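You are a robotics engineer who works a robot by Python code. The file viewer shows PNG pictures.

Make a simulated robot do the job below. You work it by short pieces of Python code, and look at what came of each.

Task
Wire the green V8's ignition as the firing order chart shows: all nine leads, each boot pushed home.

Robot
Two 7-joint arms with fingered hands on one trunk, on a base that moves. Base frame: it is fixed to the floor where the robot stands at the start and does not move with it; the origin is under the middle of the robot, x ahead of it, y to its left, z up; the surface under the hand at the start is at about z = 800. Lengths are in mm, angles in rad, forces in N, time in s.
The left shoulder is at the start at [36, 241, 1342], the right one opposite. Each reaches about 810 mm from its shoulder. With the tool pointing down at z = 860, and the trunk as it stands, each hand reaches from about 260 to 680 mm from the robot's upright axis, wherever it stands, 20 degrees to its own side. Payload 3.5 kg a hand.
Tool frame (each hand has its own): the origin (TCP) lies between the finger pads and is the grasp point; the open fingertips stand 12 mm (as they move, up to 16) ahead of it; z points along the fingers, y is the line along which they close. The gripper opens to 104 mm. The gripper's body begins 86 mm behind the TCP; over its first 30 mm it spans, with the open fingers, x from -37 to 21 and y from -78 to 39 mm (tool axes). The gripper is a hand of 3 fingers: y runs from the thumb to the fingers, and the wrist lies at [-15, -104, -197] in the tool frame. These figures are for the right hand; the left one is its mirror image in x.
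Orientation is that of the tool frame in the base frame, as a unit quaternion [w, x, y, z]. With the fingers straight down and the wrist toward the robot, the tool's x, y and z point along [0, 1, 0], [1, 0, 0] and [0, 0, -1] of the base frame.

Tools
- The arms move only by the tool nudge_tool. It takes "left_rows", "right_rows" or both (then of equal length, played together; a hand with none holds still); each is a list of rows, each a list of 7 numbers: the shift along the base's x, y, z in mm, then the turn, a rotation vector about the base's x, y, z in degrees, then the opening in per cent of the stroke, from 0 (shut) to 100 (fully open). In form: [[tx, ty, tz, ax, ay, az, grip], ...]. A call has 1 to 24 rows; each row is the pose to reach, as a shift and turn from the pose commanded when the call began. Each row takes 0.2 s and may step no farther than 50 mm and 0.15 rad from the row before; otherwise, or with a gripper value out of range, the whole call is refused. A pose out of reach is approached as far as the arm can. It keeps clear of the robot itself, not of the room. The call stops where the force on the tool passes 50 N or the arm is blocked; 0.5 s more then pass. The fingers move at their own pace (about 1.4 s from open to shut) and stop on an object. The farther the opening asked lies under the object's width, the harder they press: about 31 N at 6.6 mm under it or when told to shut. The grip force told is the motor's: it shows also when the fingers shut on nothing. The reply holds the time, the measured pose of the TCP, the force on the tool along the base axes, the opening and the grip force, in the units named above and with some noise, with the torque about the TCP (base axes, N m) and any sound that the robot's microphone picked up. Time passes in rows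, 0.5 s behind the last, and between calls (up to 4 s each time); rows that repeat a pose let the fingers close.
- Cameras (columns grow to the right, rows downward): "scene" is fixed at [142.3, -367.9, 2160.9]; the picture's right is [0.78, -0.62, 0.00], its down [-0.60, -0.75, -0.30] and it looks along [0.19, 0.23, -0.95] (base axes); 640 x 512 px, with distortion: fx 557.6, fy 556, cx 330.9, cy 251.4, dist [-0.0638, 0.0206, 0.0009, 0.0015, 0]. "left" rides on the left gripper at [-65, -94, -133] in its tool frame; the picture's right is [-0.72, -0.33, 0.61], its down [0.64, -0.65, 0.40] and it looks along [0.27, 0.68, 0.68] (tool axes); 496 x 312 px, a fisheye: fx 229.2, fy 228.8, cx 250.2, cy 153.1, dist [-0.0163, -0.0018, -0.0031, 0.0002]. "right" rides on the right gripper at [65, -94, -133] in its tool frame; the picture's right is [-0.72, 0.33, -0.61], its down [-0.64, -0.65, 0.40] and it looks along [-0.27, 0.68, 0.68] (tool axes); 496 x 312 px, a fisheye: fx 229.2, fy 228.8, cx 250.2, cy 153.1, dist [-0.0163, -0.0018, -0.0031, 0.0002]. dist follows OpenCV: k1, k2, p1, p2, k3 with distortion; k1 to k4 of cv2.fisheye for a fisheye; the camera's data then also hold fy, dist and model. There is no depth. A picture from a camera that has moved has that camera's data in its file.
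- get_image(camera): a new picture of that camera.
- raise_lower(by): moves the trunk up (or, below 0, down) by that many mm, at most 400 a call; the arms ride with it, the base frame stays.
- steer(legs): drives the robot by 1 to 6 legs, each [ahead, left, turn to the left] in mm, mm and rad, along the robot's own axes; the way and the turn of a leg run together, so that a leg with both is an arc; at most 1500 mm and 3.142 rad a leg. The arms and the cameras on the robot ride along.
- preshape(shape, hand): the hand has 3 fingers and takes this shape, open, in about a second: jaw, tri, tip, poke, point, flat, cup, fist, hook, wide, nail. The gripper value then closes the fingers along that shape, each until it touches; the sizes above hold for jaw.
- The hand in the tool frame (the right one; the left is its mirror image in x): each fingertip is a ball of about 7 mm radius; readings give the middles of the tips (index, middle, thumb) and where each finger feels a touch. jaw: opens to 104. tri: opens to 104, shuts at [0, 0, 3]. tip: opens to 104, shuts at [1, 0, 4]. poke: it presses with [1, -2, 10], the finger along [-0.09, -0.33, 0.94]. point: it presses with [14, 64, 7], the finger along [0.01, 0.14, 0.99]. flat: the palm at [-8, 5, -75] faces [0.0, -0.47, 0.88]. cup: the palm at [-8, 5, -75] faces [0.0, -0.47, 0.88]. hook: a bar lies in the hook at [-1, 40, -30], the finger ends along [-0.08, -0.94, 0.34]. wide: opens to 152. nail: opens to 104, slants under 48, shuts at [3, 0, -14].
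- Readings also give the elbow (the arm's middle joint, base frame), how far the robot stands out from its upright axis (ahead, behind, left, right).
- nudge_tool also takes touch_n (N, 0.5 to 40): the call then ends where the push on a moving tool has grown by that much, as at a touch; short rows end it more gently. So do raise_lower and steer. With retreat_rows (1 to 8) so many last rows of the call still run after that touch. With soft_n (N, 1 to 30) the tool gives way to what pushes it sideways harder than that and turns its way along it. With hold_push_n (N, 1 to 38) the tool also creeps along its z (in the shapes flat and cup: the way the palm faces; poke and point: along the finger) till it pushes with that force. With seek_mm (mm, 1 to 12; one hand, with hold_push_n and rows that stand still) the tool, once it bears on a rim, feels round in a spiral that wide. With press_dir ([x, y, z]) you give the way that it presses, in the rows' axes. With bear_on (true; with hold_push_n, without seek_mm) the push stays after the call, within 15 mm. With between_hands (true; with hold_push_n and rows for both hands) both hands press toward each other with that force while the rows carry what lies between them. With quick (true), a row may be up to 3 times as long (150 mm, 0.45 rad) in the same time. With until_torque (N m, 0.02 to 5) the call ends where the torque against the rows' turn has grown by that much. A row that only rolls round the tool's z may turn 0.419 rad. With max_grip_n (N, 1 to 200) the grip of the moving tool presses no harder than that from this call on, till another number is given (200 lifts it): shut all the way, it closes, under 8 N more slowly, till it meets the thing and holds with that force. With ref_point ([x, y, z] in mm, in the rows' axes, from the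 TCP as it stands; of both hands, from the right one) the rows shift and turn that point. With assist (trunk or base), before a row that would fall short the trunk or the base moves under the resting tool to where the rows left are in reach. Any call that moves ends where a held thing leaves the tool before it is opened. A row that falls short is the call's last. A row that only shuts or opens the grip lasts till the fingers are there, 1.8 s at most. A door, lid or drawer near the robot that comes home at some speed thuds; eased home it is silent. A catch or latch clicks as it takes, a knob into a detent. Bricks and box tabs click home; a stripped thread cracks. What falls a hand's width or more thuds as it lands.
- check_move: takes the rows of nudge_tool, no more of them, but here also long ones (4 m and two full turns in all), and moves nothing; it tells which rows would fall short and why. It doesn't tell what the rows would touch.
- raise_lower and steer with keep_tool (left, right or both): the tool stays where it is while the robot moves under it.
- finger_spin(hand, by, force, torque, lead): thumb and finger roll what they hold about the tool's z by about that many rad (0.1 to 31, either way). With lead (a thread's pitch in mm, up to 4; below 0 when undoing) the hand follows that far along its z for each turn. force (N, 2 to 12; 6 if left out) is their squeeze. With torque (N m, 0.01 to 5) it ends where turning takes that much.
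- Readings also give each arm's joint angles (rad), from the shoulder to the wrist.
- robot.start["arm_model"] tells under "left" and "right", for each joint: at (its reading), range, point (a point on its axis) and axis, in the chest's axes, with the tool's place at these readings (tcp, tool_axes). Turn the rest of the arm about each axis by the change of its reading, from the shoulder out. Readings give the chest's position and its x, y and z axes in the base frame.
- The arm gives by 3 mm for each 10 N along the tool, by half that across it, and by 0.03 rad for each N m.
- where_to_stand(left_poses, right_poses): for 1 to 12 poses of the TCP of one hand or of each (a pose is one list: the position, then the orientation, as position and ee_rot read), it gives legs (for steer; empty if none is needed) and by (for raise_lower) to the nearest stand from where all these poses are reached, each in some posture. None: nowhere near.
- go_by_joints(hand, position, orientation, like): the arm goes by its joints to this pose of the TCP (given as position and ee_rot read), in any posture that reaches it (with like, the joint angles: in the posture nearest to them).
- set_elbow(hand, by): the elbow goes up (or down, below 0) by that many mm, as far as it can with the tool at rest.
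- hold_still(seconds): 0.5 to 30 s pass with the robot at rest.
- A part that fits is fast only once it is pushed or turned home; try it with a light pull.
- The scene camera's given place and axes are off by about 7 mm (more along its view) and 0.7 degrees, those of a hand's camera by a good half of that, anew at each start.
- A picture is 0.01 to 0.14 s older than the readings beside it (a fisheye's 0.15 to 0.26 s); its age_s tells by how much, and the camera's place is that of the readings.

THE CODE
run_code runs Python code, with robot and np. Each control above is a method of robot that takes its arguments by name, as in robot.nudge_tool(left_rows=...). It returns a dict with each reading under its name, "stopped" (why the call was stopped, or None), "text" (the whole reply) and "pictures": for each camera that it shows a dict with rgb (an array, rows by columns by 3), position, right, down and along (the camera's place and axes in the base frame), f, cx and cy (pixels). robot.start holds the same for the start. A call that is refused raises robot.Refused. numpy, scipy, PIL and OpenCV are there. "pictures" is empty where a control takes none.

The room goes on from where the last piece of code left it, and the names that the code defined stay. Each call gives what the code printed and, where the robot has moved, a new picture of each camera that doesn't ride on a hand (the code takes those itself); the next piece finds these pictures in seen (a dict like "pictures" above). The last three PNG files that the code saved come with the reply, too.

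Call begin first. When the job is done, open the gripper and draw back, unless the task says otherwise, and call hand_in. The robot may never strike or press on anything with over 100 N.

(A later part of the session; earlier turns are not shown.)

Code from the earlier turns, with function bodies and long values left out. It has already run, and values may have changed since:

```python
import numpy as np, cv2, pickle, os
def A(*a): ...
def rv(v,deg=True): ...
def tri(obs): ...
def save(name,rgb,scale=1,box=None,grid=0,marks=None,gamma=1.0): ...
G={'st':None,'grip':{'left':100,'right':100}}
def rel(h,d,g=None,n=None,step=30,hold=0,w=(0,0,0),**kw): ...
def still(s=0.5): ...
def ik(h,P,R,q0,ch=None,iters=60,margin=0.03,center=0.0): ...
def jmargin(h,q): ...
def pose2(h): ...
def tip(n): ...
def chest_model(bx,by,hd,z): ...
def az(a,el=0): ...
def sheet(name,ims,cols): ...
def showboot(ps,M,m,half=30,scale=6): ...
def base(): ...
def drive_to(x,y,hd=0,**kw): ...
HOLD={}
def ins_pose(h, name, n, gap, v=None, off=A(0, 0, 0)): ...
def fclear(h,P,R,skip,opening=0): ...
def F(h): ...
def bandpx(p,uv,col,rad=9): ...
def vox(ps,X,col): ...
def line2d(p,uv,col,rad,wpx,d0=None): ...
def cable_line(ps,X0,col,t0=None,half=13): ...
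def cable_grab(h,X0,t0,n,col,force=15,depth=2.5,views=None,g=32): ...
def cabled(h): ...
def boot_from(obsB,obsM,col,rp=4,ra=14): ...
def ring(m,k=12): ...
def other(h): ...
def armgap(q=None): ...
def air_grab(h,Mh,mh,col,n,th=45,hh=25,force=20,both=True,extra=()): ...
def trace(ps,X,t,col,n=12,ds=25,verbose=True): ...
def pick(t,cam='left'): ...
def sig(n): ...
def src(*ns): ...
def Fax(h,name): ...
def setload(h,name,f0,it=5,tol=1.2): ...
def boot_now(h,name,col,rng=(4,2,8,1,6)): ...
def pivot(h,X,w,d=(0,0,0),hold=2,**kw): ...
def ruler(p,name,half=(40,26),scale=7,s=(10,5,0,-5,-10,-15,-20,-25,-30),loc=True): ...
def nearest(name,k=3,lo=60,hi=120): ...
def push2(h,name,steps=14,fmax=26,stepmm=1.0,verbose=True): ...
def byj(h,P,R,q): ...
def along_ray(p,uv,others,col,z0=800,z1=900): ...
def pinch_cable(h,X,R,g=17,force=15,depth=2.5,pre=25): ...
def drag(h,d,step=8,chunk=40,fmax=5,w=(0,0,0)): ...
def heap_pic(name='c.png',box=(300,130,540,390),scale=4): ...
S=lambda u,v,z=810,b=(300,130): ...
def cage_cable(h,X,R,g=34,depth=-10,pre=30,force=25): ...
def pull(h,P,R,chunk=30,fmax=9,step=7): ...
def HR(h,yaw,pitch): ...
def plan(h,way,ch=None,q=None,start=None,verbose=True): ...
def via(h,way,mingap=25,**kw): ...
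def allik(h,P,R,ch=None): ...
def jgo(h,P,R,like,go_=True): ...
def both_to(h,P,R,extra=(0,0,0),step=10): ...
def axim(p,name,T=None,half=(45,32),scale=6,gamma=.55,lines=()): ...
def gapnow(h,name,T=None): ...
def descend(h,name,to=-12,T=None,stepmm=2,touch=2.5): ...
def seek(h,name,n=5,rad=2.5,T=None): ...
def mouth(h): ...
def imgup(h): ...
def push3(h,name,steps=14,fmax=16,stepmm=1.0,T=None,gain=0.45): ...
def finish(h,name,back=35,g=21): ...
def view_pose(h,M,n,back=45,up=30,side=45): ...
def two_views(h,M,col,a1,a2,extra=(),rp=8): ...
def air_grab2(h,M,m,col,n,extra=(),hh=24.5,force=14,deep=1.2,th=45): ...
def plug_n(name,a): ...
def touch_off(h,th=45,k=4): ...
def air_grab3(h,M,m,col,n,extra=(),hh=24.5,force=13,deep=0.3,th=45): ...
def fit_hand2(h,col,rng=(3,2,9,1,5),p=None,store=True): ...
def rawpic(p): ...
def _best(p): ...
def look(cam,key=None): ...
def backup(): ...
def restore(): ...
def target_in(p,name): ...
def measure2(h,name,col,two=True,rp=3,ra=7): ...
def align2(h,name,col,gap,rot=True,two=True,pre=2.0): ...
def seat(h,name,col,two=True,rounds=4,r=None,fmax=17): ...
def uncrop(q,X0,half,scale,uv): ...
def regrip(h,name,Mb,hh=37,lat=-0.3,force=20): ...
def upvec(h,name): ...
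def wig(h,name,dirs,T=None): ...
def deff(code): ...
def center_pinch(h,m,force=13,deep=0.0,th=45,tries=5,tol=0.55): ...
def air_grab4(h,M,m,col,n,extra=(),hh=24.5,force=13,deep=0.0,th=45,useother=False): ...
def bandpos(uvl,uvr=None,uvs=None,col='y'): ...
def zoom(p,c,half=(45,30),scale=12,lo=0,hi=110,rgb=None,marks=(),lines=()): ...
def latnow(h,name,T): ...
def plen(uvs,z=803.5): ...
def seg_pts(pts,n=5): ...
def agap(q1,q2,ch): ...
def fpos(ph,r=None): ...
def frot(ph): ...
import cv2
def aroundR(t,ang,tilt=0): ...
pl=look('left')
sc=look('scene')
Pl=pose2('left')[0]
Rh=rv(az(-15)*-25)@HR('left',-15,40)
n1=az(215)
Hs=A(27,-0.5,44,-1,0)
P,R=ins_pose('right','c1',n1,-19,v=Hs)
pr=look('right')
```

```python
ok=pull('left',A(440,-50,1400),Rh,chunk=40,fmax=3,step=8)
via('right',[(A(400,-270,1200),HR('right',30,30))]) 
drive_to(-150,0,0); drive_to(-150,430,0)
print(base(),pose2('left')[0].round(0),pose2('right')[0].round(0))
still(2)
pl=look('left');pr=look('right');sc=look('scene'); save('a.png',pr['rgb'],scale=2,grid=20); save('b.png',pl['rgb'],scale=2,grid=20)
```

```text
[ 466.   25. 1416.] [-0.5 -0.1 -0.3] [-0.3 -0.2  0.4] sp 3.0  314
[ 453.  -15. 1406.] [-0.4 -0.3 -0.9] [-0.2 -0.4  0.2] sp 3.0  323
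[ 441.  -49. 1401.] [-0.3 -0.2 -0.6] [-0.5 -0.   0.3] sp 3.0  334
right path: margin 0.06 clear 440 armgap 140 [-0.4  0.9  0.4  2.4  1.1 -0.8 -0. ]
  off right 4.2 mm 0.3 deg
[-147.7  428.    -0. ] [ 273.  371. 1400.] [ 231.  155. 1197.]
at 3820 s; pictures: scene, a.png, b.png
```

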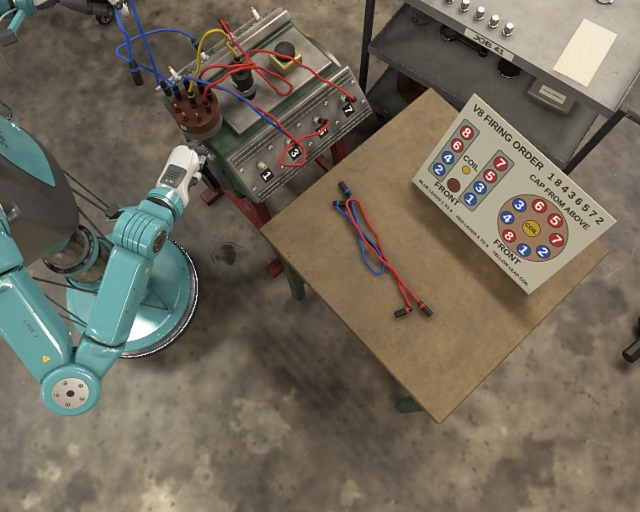

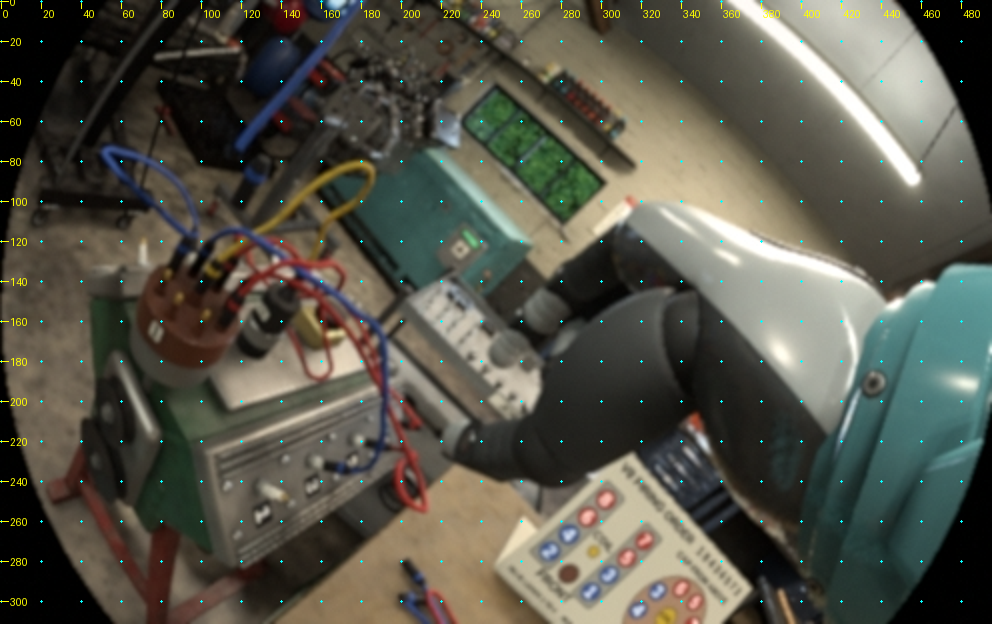

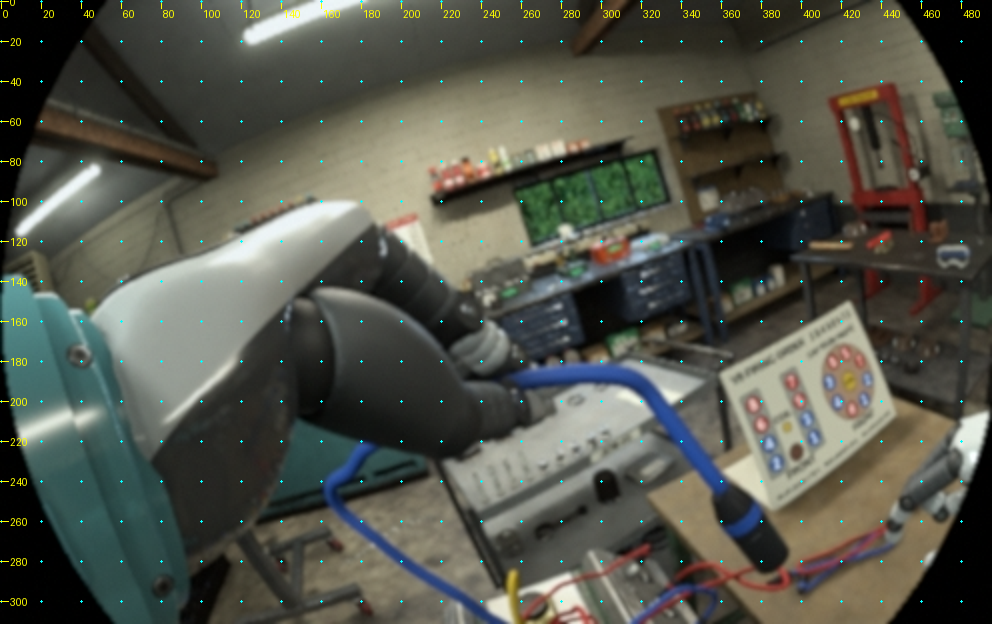

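```python
still(4)
pr=look('right');sc=look('scene')
u1=bandpx(pr,(125,86),'b',rad=8); u2=bandpx(sc,(161,83),'b',rad=4); print(u1,u2)
Xb,res=tri([(pr,u1),(sc,u2)]); print(Xb,res)
sheet('b.png',showboot([pr,sc],Xb+A(0,0,-26),A(0,0,-1.),40,5),2)
M,m,ps=close_views('right',Xb+A(0,0,-26),'b',250,215)
```

```text
[118.63  84.24] [2.98 2.93]
[244.39 966.56 964.72] [[-73.56 -55.65]
 [ 53.01 -15.09]]
right path fails in leg 0 [ 226.  776. 1038.] [ 0.96 -0.38 -1.52  0.7   1.97 -0.52 -2.1 ]
Traceback (most recent call last):
  File "code542", line 6, in <module>
    M,m,ps=close_views('right',Xb+A(0,0,-26),'b',250,215)
           ~~~~~~~~~~~^^^^^^^^^^^^^^^^^^^^^^^^^^^^^^^^^^^
Halt: no path
at 3829 s; pictures: scene, b.png
```

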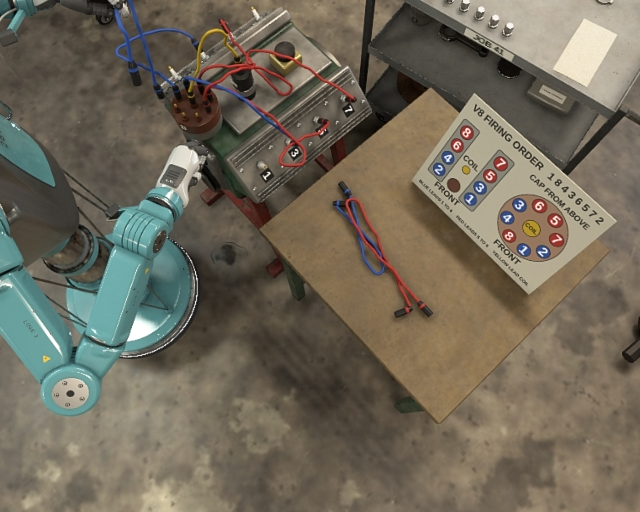

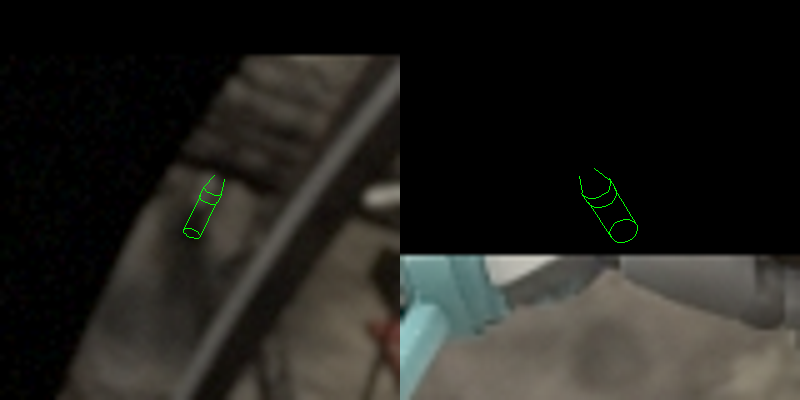

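```python
ims=[]
for i in range(3):
    still(0.7); pr=look('right');sc=look('scene')
    ims+=[cv2.resize(pr['rgb'][50:130,80:160],None,fx=5,fy=5,interpolation=cv2.INTER_CUBIC),cv2.resize(sc['rgb'][50:130,120:200],None,fx=5,fy=5,interpolation=cv2.INTER_CUBIC)]
sheet('a.png',ims[0::2]+ims[1::2],3)
```

```text
at 3833 s; pictures: scene, a.png
```

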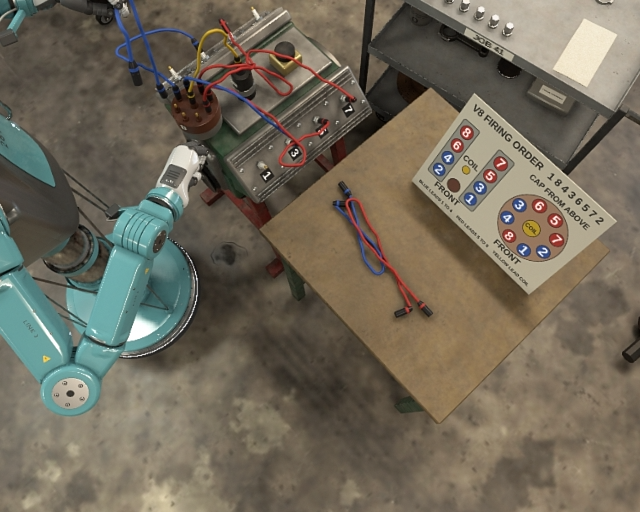

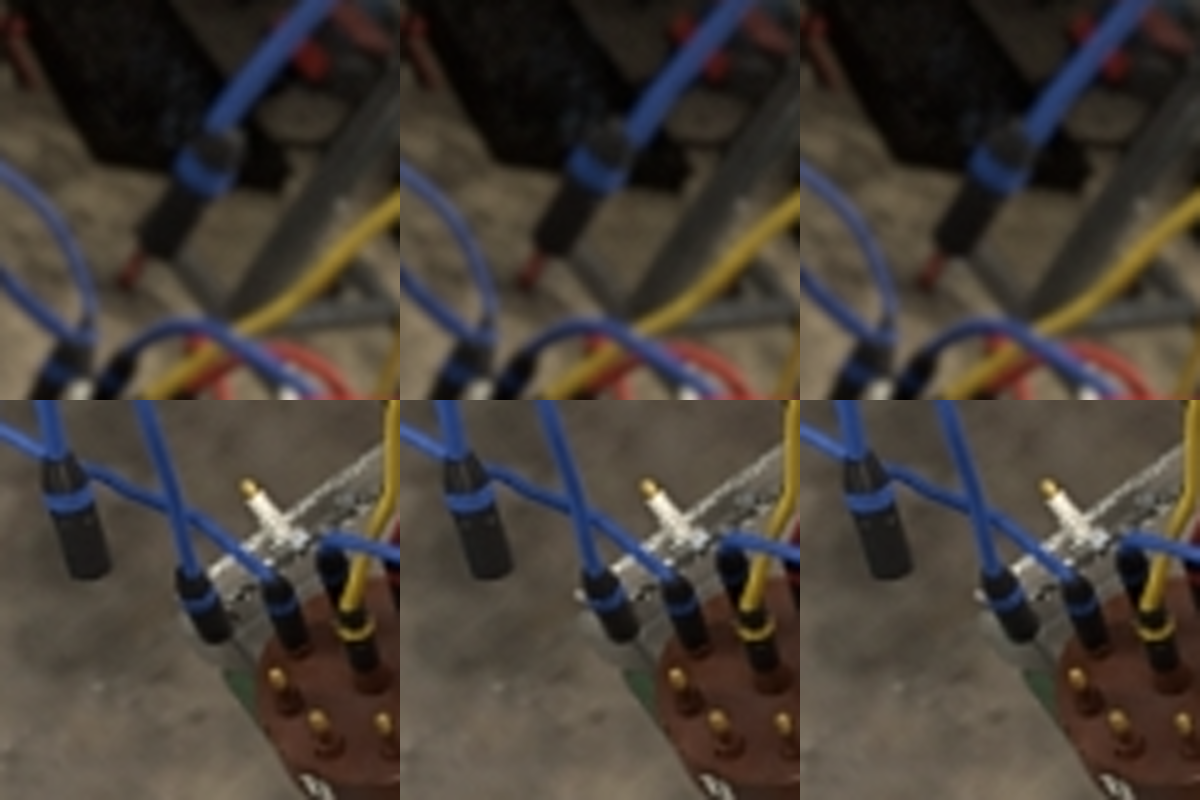

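```python
Xb,res=tri([(pr,(119.5,84.5)),(sc,(161.5,90.5))]); print(Xb,res)
assert np.abs(res).max()<4
M,m,ps=close_views('right',Xb+A(0,0,-26),'b',250,215)
```

```text
[ 270.09  390.82 1129.99] [[ 0.6   1.  ]
 [-1.46 -0.5 ]]
right path: margin 0.12 clear 268 armgap 194 [ 0.8  0.6 -0.7  1.7  1.9 -1.6 -2.2]
right path: margin 0.28 clear 267 armgap 163 [ 0.6  0.8 -0.6  2.2  1.4 -1.1 -1.5]
mouth [ 273.6  399.8 1099.4] [ 0.  0. -1.] 26.2
at 3847 s; pictures: scene, a.png
```

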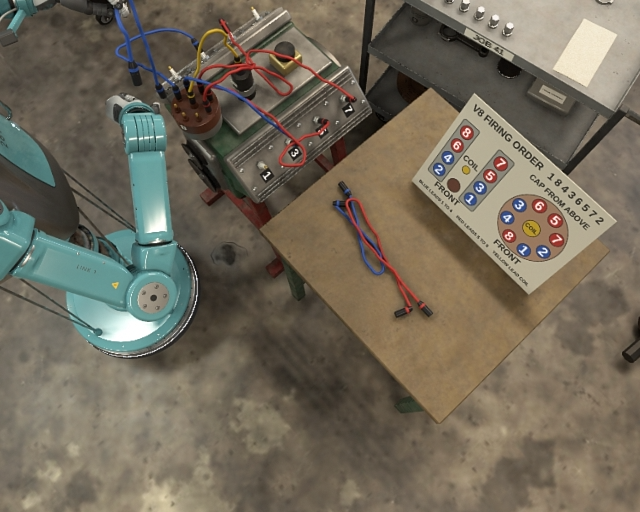

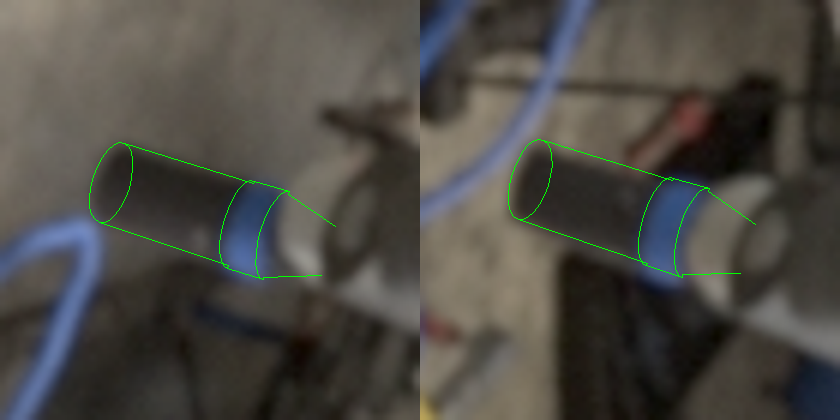

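```python
r=air_grab4('right',M,A(0,0,-1.),'b',az(215),extra=ps,hh=27,force=11,th=44,top=0)
print(HOLD['right'],F('left'),F('right'))
```

```text
right path: margin 0.40 clear 229 armgap 177 [ 0.5  0.6 -0.6  2.1  1.3 -1.2 -1.5]
boot [ 273.6  398.9 1099.9] (255.3, -86.9) score 27.1 in tool [27.6 -2.5 46.6  0.2 -2. ]
4 right w 9.8 gf 4.0 tips [[0.3, 13.5, 3.5], [-9.5, -3.4, -51.7], [0.5, -12.9, 2.8]] touch [[1.3, 9.4, 3.8], None, [-0.2, -6.8, 2.6]]
  touch offset 0.17
8 right w 10.9 gf 3.2 tips [[1.6, 13.4, 4.8], [-9.0, -3.5, -58.0], [-0.7, -12.3, 2.8]] touch [[2.1, 9.1, 3.5], None, [0.8, -8.6, 3.2]]
11 right w 8.6 gf 4.9 tips [[1.1, 13.1, 4.8], [-8.8, -3.2, -55.3], [0.9, -13.0, 3.2]] touch [[2.0, 9.1, 3.1], None, [1.5, -7.3, 2.2]]
  full: offset 1.50 gf 5.0
4 right w 12.3 gf 4.0 tips [[0.9, 12.6, 3.8], [-8.0, -3.2, -52.7], [-0.2, -14.9, 3.4]] touch [[1.2, 7.2, 3.9], None, [0.3, -9.0, 2.9]]
  touch offset 0.50
8 right w 11.6 gf 8.7 tips [[0.5, 12.1, 3.9], [-8.5, -1.5, -58.2], [-0.3, -14.5, 2.8]] touch [[0.0, 6.7, 4.0], None, [0.0, -8.2, 3.2]]
11 right w 11.5 gf 11.3 tips [[1.5, 10.4, 4.0], [-8.5, -1.5, -58.2], [-0.3, -14.5, 2.8]] touch [[-0.5, 6.5, 3.8], None, [0.6, -8.8, 3.0]]
  full: offset -0.00 gf 10.9
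right hold [26.7 -0.6 45.  -1.  -1.3] gf 10.9
[26.71 -0.63 45.03 -0.97 -1.25] [ 0.24  0.21 -0.67] [-0.62 -0.58 -0.2 ]
at 3867 s; pictures: scene, a.png
```

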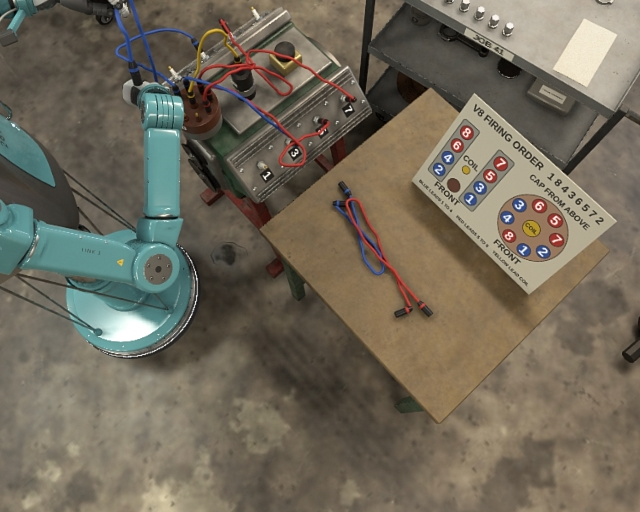

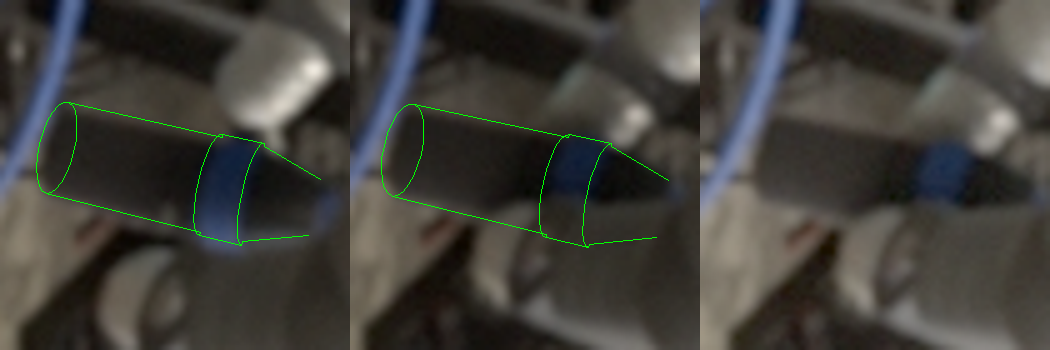

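```python
rel('right',(0,0,0),g=0,hold=1,max_grip_n=9)
n1=az(212)
P,R=ins_pose('right','c1',n1,25); print(fclear('right',*ins_pose('right','c1',n1,-11),'c1'))
both_to('right',P,R,extra=(0,0,-6))
H0=HOLD['right'].copy()
r=measure2('right','c1','b',two=False); T=r['T']; print(T-tip('c1'))
pr=look('right')
sheet('a.png',r['ims'],2); save('b.png',pr['rgb'],scale=2); print(F('left'))
```

```text
(11.1, 'c2')
hold [25.2 -1.  42.4 -0.9 -2.1] score 22 | lat [-1.5 -1.6  0. ] gap 25.5 tilt 3.0 [(2, True)]  [0. 0. 0.]
[1.87 0.68 0.53]
[-0.33  0.28 -0.45]
at 3872 s; pictures: scene, a.png, b.png
```

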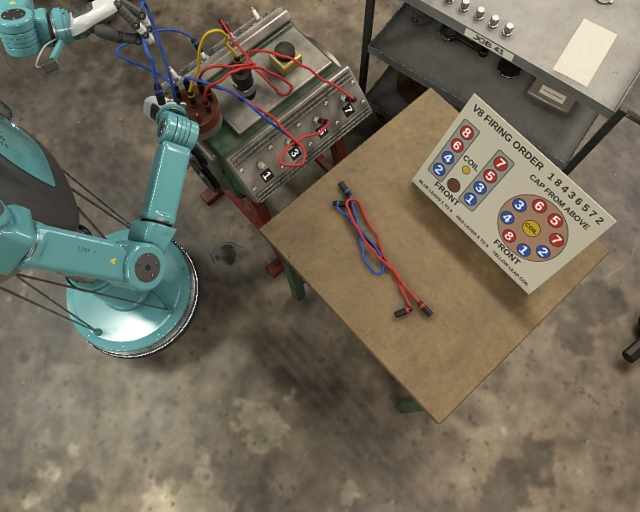

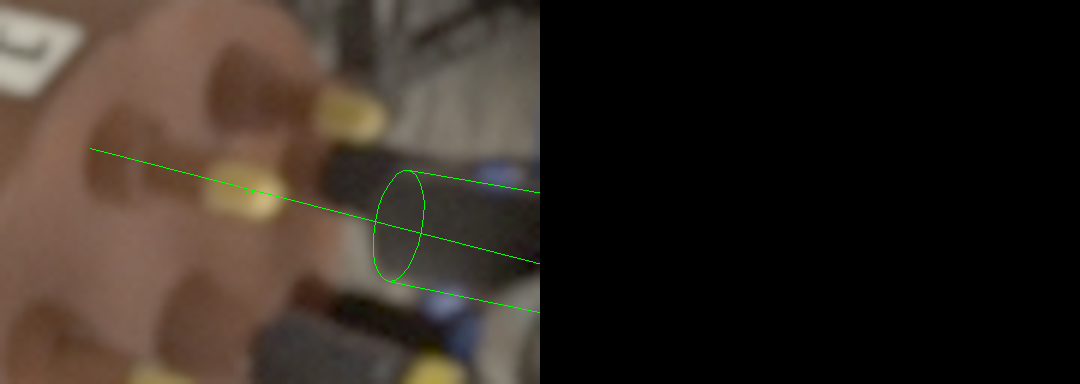

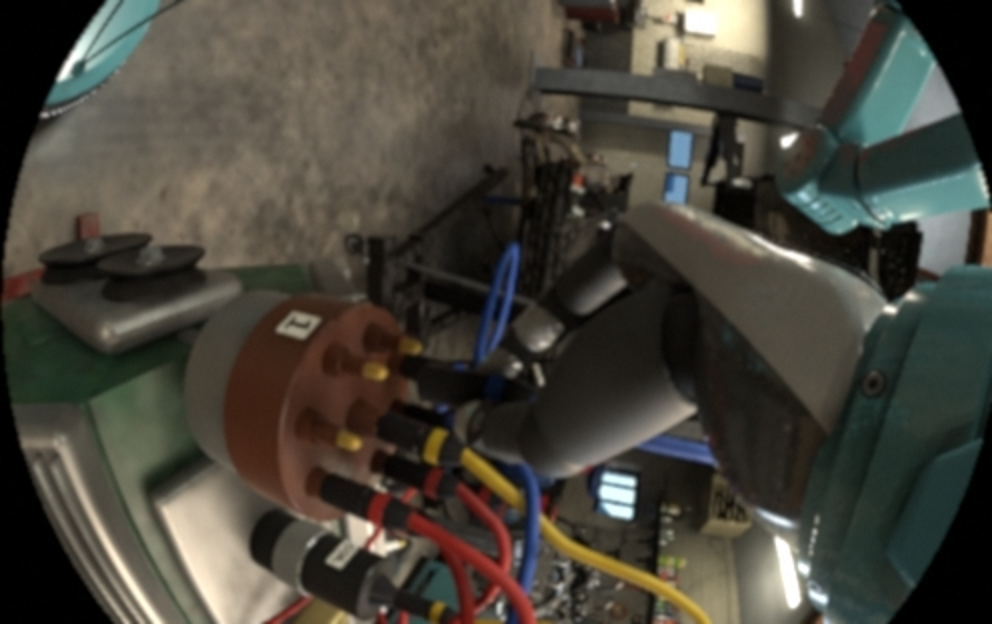

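```python
HOLD['right']=(H0+HOLD['right'])/2
rel('left',A(0,0,-16),n=2)
put_over('right','c1',T,8,1.0)
H1=HOLD['right'].copy()
r=measure2('right','c1','b',two=False); T=r['T']; print(T-tip('c1'),HOLD['right'],H1)
_=look2('right','c1',T,'b',fit=False,oth=False)
```

```text
turn [-0.3  1.7  0. ] shift [  2.7   2.3 -16.6]
hold [26.6 -0.5 51.9 -0.8  2.1] score 21 | lat [-3.   0.4  0. ] gap 8.2 tilt 8.7 [(3, True)]  [-0. -0. -0.]
[ 1.54 -0.04  0.98] [26.59 -0.53 51.89 -0.76  2.11] [25.95 -0.84 43.72 -0.96 -1.67]
lat [-2.7  0.1  0. ] gap 7.6 tilt 8.7 [-0.15 -0.01  0.01]
at 3875 s; pictures: scene, a.png
```

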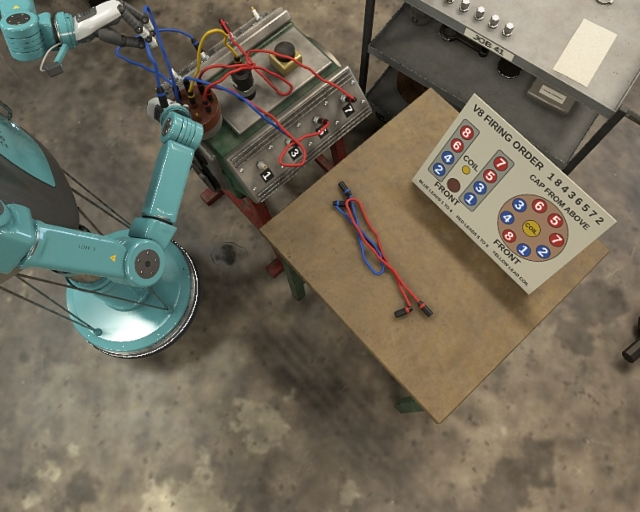

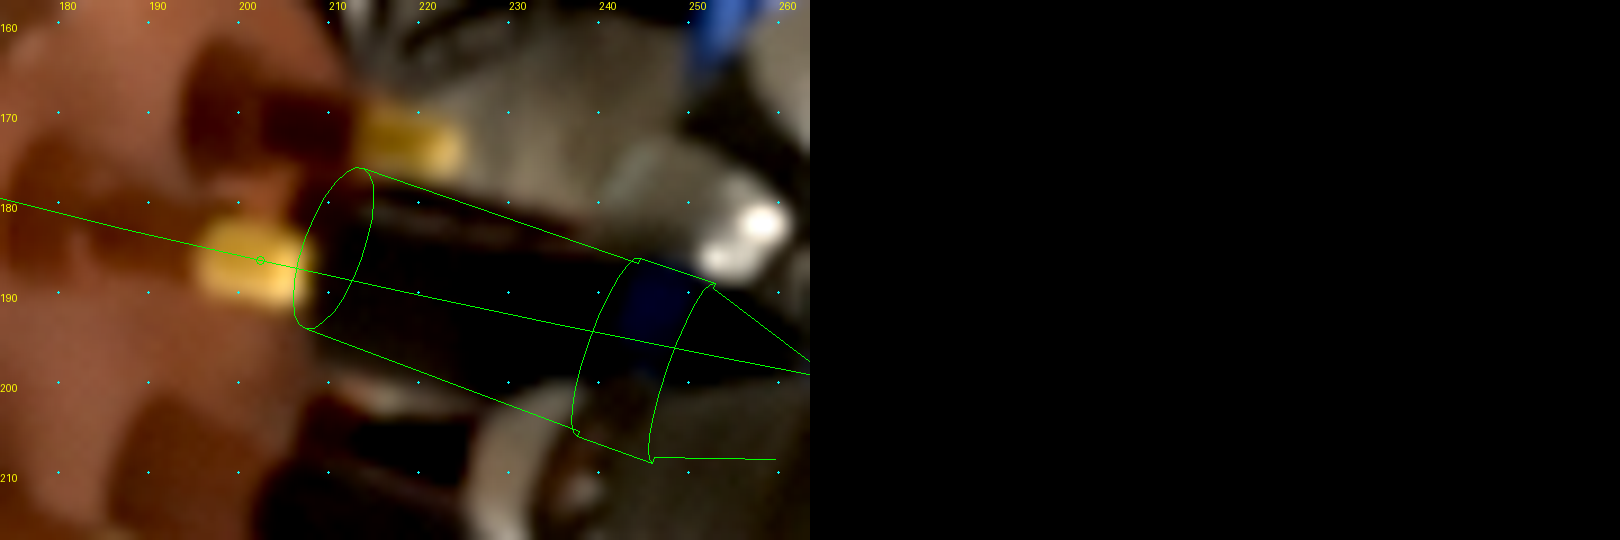

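```python
HOLD['right']=H1.copy()
_=look2('right','c1',T,'b',fit=False,oth=False,lo=2,hi=70) 
```

```text
lat [1.8 0.4 0. ] gap 8.0 tilt 0.3 [0. 0. 0.]
at 3876 s; pictures: scene, a.png
```

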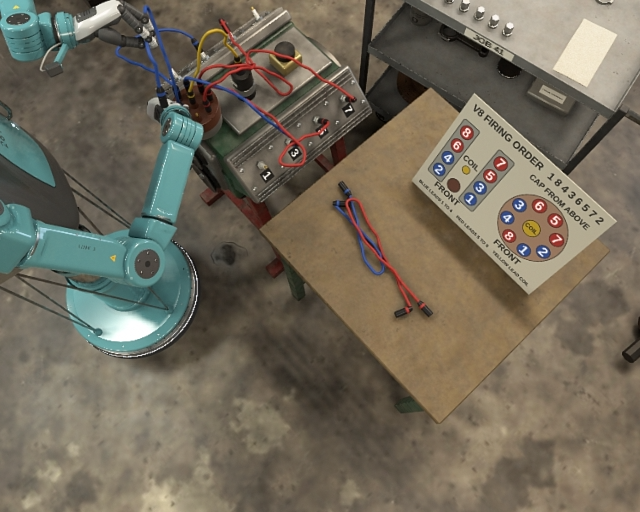

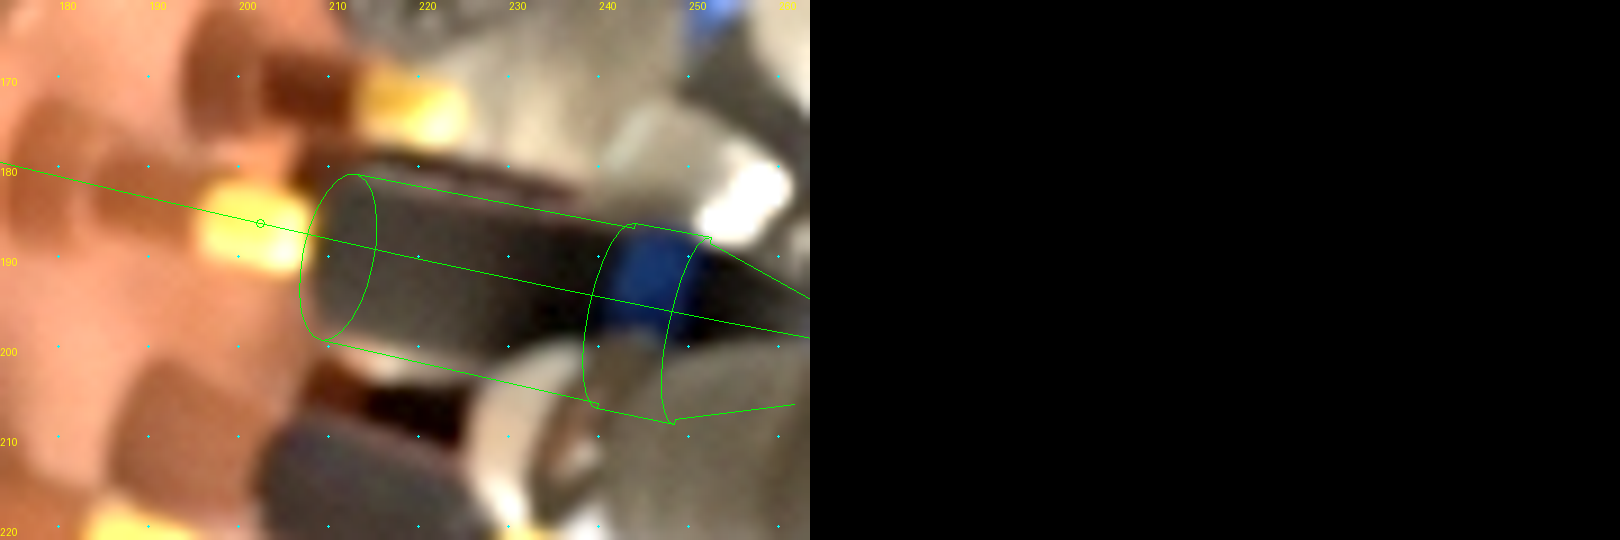

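```python
HOLD['right'][2]+=0.7
rel('left',A(0,0,-16),n=2)
put_over('right','c1',T,5,0.5)
descend('right','c1',to=-11,T=T)
print(pinch_lat('right','c1',T),F('left'),F('right'))
_=look2('right','c1',T,'b',fit=False,oth=False,lo=2,hi=70) 
```

```text
turn [ 0.1 -0.2  0. ] shift [-1.5 -0.3 -3. ]
  gap -8.0 F 3.0 [0.1 0.2 0. ]
descend ends at gap -8.0
(array([-1.4 ,  1.47,  0.  ]), np.float64(17.65438424893648)) [-0.27  0.31 -0.68] [0.12 0.19 3.01]
lat [-0.5  1.2  0. ] gap -7.6 tilt 0.3 [-0. -0.  0.]
at 3884 s; pictures: scene, a.png
```

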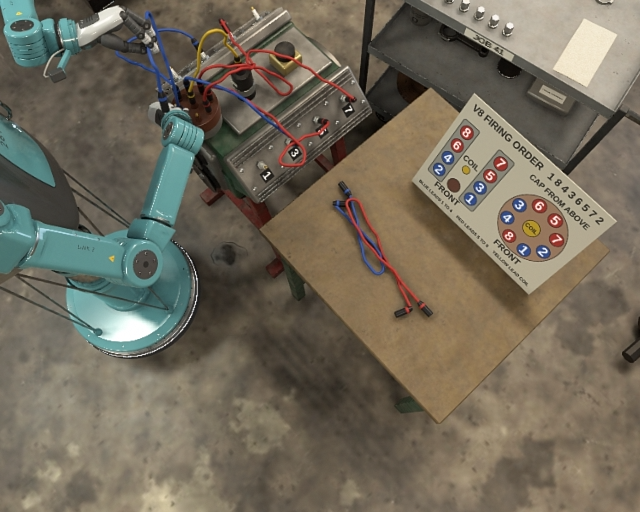

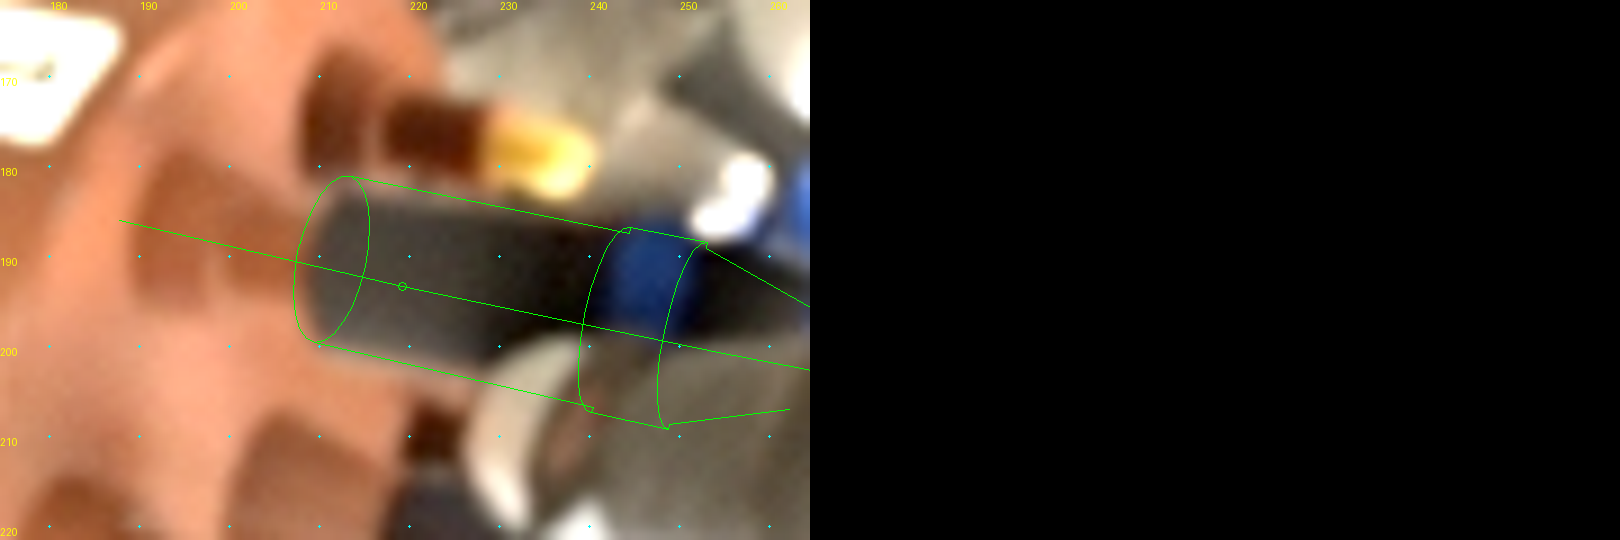

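```python
recentre('right','c1',T)
push3('right','c1',steps=6,fmax=7,T=T)
print(pinch_lat('right','c1',T))
_=look2('right','c1',T,'b',fit=False,oth=False,lo=2,hi=70) 
```

```text
pinch lat [-1.5  1.7  0. ] along 18.0 [0.  0.1 3. ]
  pinch lat [-0.7  0.3  0. ] along 18.1 [-0.6  1.1  3.3]
  pinch lat [-0.7  0.3  0. ] along 18.1 [-0.6  1.1  3.3]
 1 gap -8.3 [ 0.5 -0.5  0. ] F 4.6 [-0.6  1.3  0. ]  9.0 [0.1, -13.2, 2.9]
 2 gap -8.3 [ 0.5 -0.5  0. ] F 4.9 [-0.4  1.5  0. ]  9.0 [0.1, -13.2, 2.9]
 3 gap -10.9 [0.5 0.1 0. ] F 4.9 [-0.3  0.4  0. ]  9.0 [0.1, -13.2, 2.9]
 4 gap -11.4 [0.9 0.4 0. ] F 5.8 [-0.3  0.8  0. ]  9.0 [0.1, -13.2, 2.9]
 5 gap -10.1 [0.9 1.4 0. ] F 5.7 [-0.5 -0.   0. ]  9.0 [0.1, -13.2, 2.9]
 6 gap -10.6 [1.6 1.7 0. ] F 7.5 [ 0.3 -0.1  0. ]  8.9 [0.1, -13.2, 2.9]
(array([0.9, 2. , 0. ]), np.float64(14.783767201427736))
lat [1.8 1.2 0. ] gap -11.5 tilt 0.2 [-0.  0.  0.]
at 3889 s; pictures: scene, a.png
```

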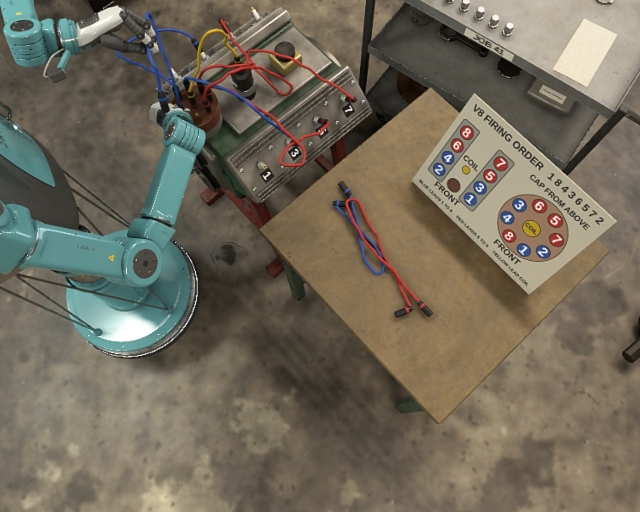

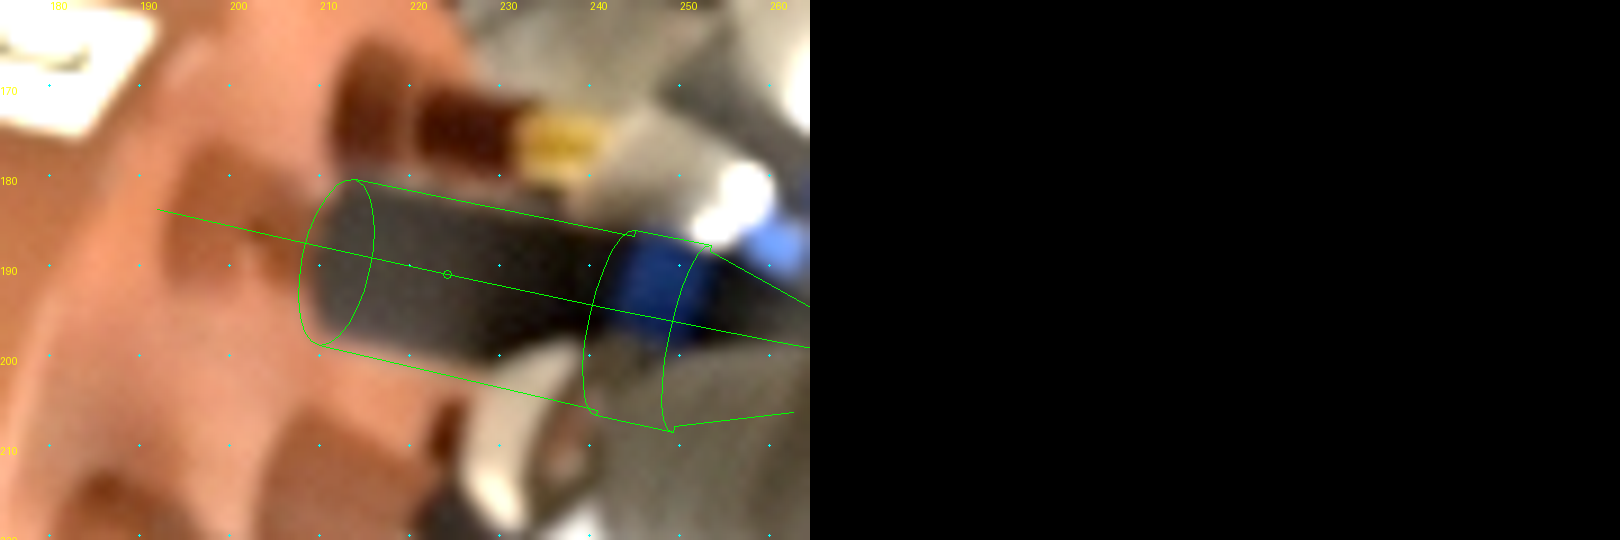

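```python
T=T+A(0.5,1.0,0)
regrip2('right','c1','b',T,n1)
print(F('left'),F('right'),G['st']['right_grip_force'])
if G['st']['right_grip_force']>17:
    res=push2('right','c1',steps=18,fmax=19.5); print(res)
_=look2('right','c1',T,'b',fit=False,oth=False,lo=2,hi=70) 
```

```text
free boot: gap -11.6 lat [0.4 1.9 0. ] tilt 3.2 [-0.24  0.02 -0.12]
open [0.3 0.5 0.6]
6 right w 12.9 gf 6.3 tips [[-0.4, 14.0, 3.3], [-9.5, -3.1, -51.5], [-0.2, -13.1, 3.0]] touch [[-0.4, 9.3, 3.0], None, [0.4, -7.3, 2.9]]
20 right w 10.2 gf 19.9 tips [[-1.2, 13.0, 3.7], [-8.4, -1.5, -57.5], [0.2, -11.7, 3.1]] touch [[-0.4, 9.1, 3.5], None, [0.2, -6.6, 2.4]]
(0.27, array([-0.31, -0.24,  0.  ]))
[ 0.06 -0.02 -0.51] [-0.31 -0.24  0.27] 19.9
 1 went 1.2 [-1.1 -0.4  0. ] F 2.9 [0.9 0.4 0. ]  10.1 20.1 [0.2, -11.7, 3.1]
 2 went 1.8 [-0.8 -0.3  0. ] F 4.8 [-0.2  0.4  0. ]  10.1 19.8 [0.2, -11.7, 3.1]
 3 went 1.9 [-0.8 -0.3  0. ] F 5.7 [-0.1 -0.3  0. ]  10.1 19.3 [0.2, -11.7, 3.1]
 4 went 2.3 [0.  0.4 0. ] F 7.5 [-0.3 -0.2  0. ]  10.1 20.0 [-1.6, -11.7, 2.7]
 5 went 2.3 [-0.4  0.6  0. ] F 7.8 [-0.   0.1  0. ]  9.9 20.1 [-1.6, -11.7, 2.7]
 6 went 2.7 [0.4 0.9 0. ] F 9.7 [-0.1 -0.2  0. ]  9.9 19.3 [-1.6, -11.7, 2.7]
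 7 went 2.9 [-0.2  0.6  0. ] F 10.6 [-0.   0.1  0. ]  9.9 19.9 [-1.6, -11.7, 2.7]
 8 went 2.9 [-0.   0.5  0. ] F 11.2 [-0.3 -0.4  0. ]  9.9 19.7 [-0.6, -12.2, 2.7]
 9 went 3.3 [-0.3  0.6  0. ] F 12.3 [ 0.1 -0.2  0. ]  9.9 19.5 [-0.6, -12.2, 2.7]
10 went 3.9 [0.5 1.2 0. ] F 13.8 [ 0.2 -0.7  0. ]  9.9 20.3 [-0.6, -12.3, 3.0]
11 went 4.6 [-1.2  0.7  0. ] F 14.6 [-0.1 -0.3  0. ]  9.9 19.6 [-0.6, -12.3, 3.0]
12 went 4.5 [-1.   0.8  0. ] F 14.9 [ 0.1 -0.7  0. ]  9.9 20.2 [-0.6, -12.3, 3.0]
13 went 4.8 [-0.8  0.4  0. ] F 16.4 [ 0.2 -0.7  0. ]  9.9 20.4 [-0.6, -12.3, 3.0]
14 went 8.2 [-0.8 -0.   0. ] F 13.1 [ 0.9 -0.8  0. ] snap 9.9 20.6 [-0.5, -12.5, 3.3]
snap
lat [ 0.2 -0.4  0. ] gap -18.8 tilt 0.4 [0.01 0.   0.  ]
at 3908 s; pictures: scene, a.png
```

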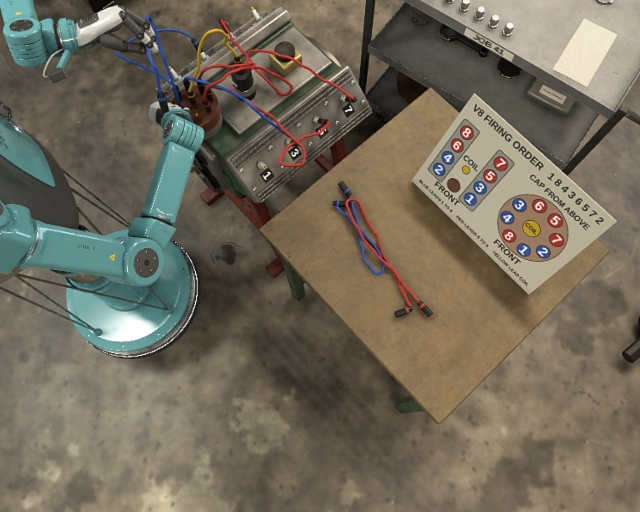

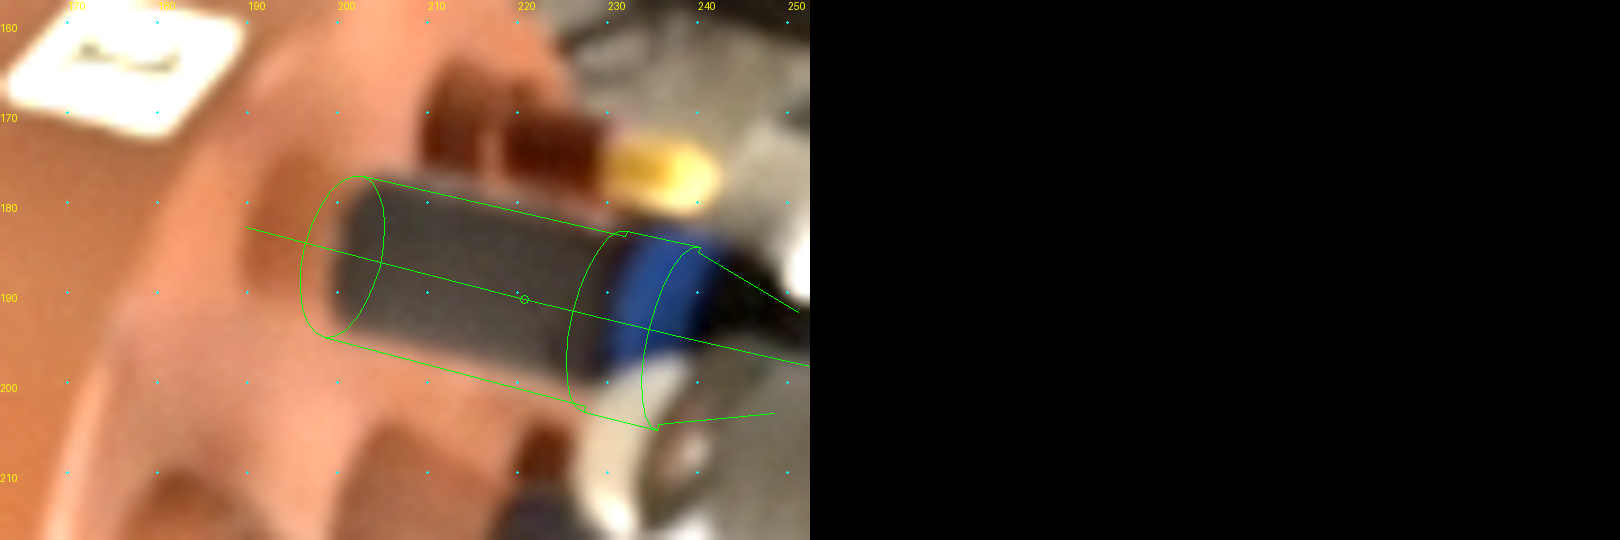

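```python
finish2('right','c1',back=45,g=24)
pr=look('right')
sheet('a.png',[ruler(pr,k,loc=False) for k in ('c1','c4','c7','c3')],2)
save('b.png',pr['rgb'],scale=2)
```

```text
home push 18.8
pull -0.2 
pull -0.5 
released None [ 0.1 -0.8 -0.3]
at 3922 s; pictures: scene, a.png, b.png
```

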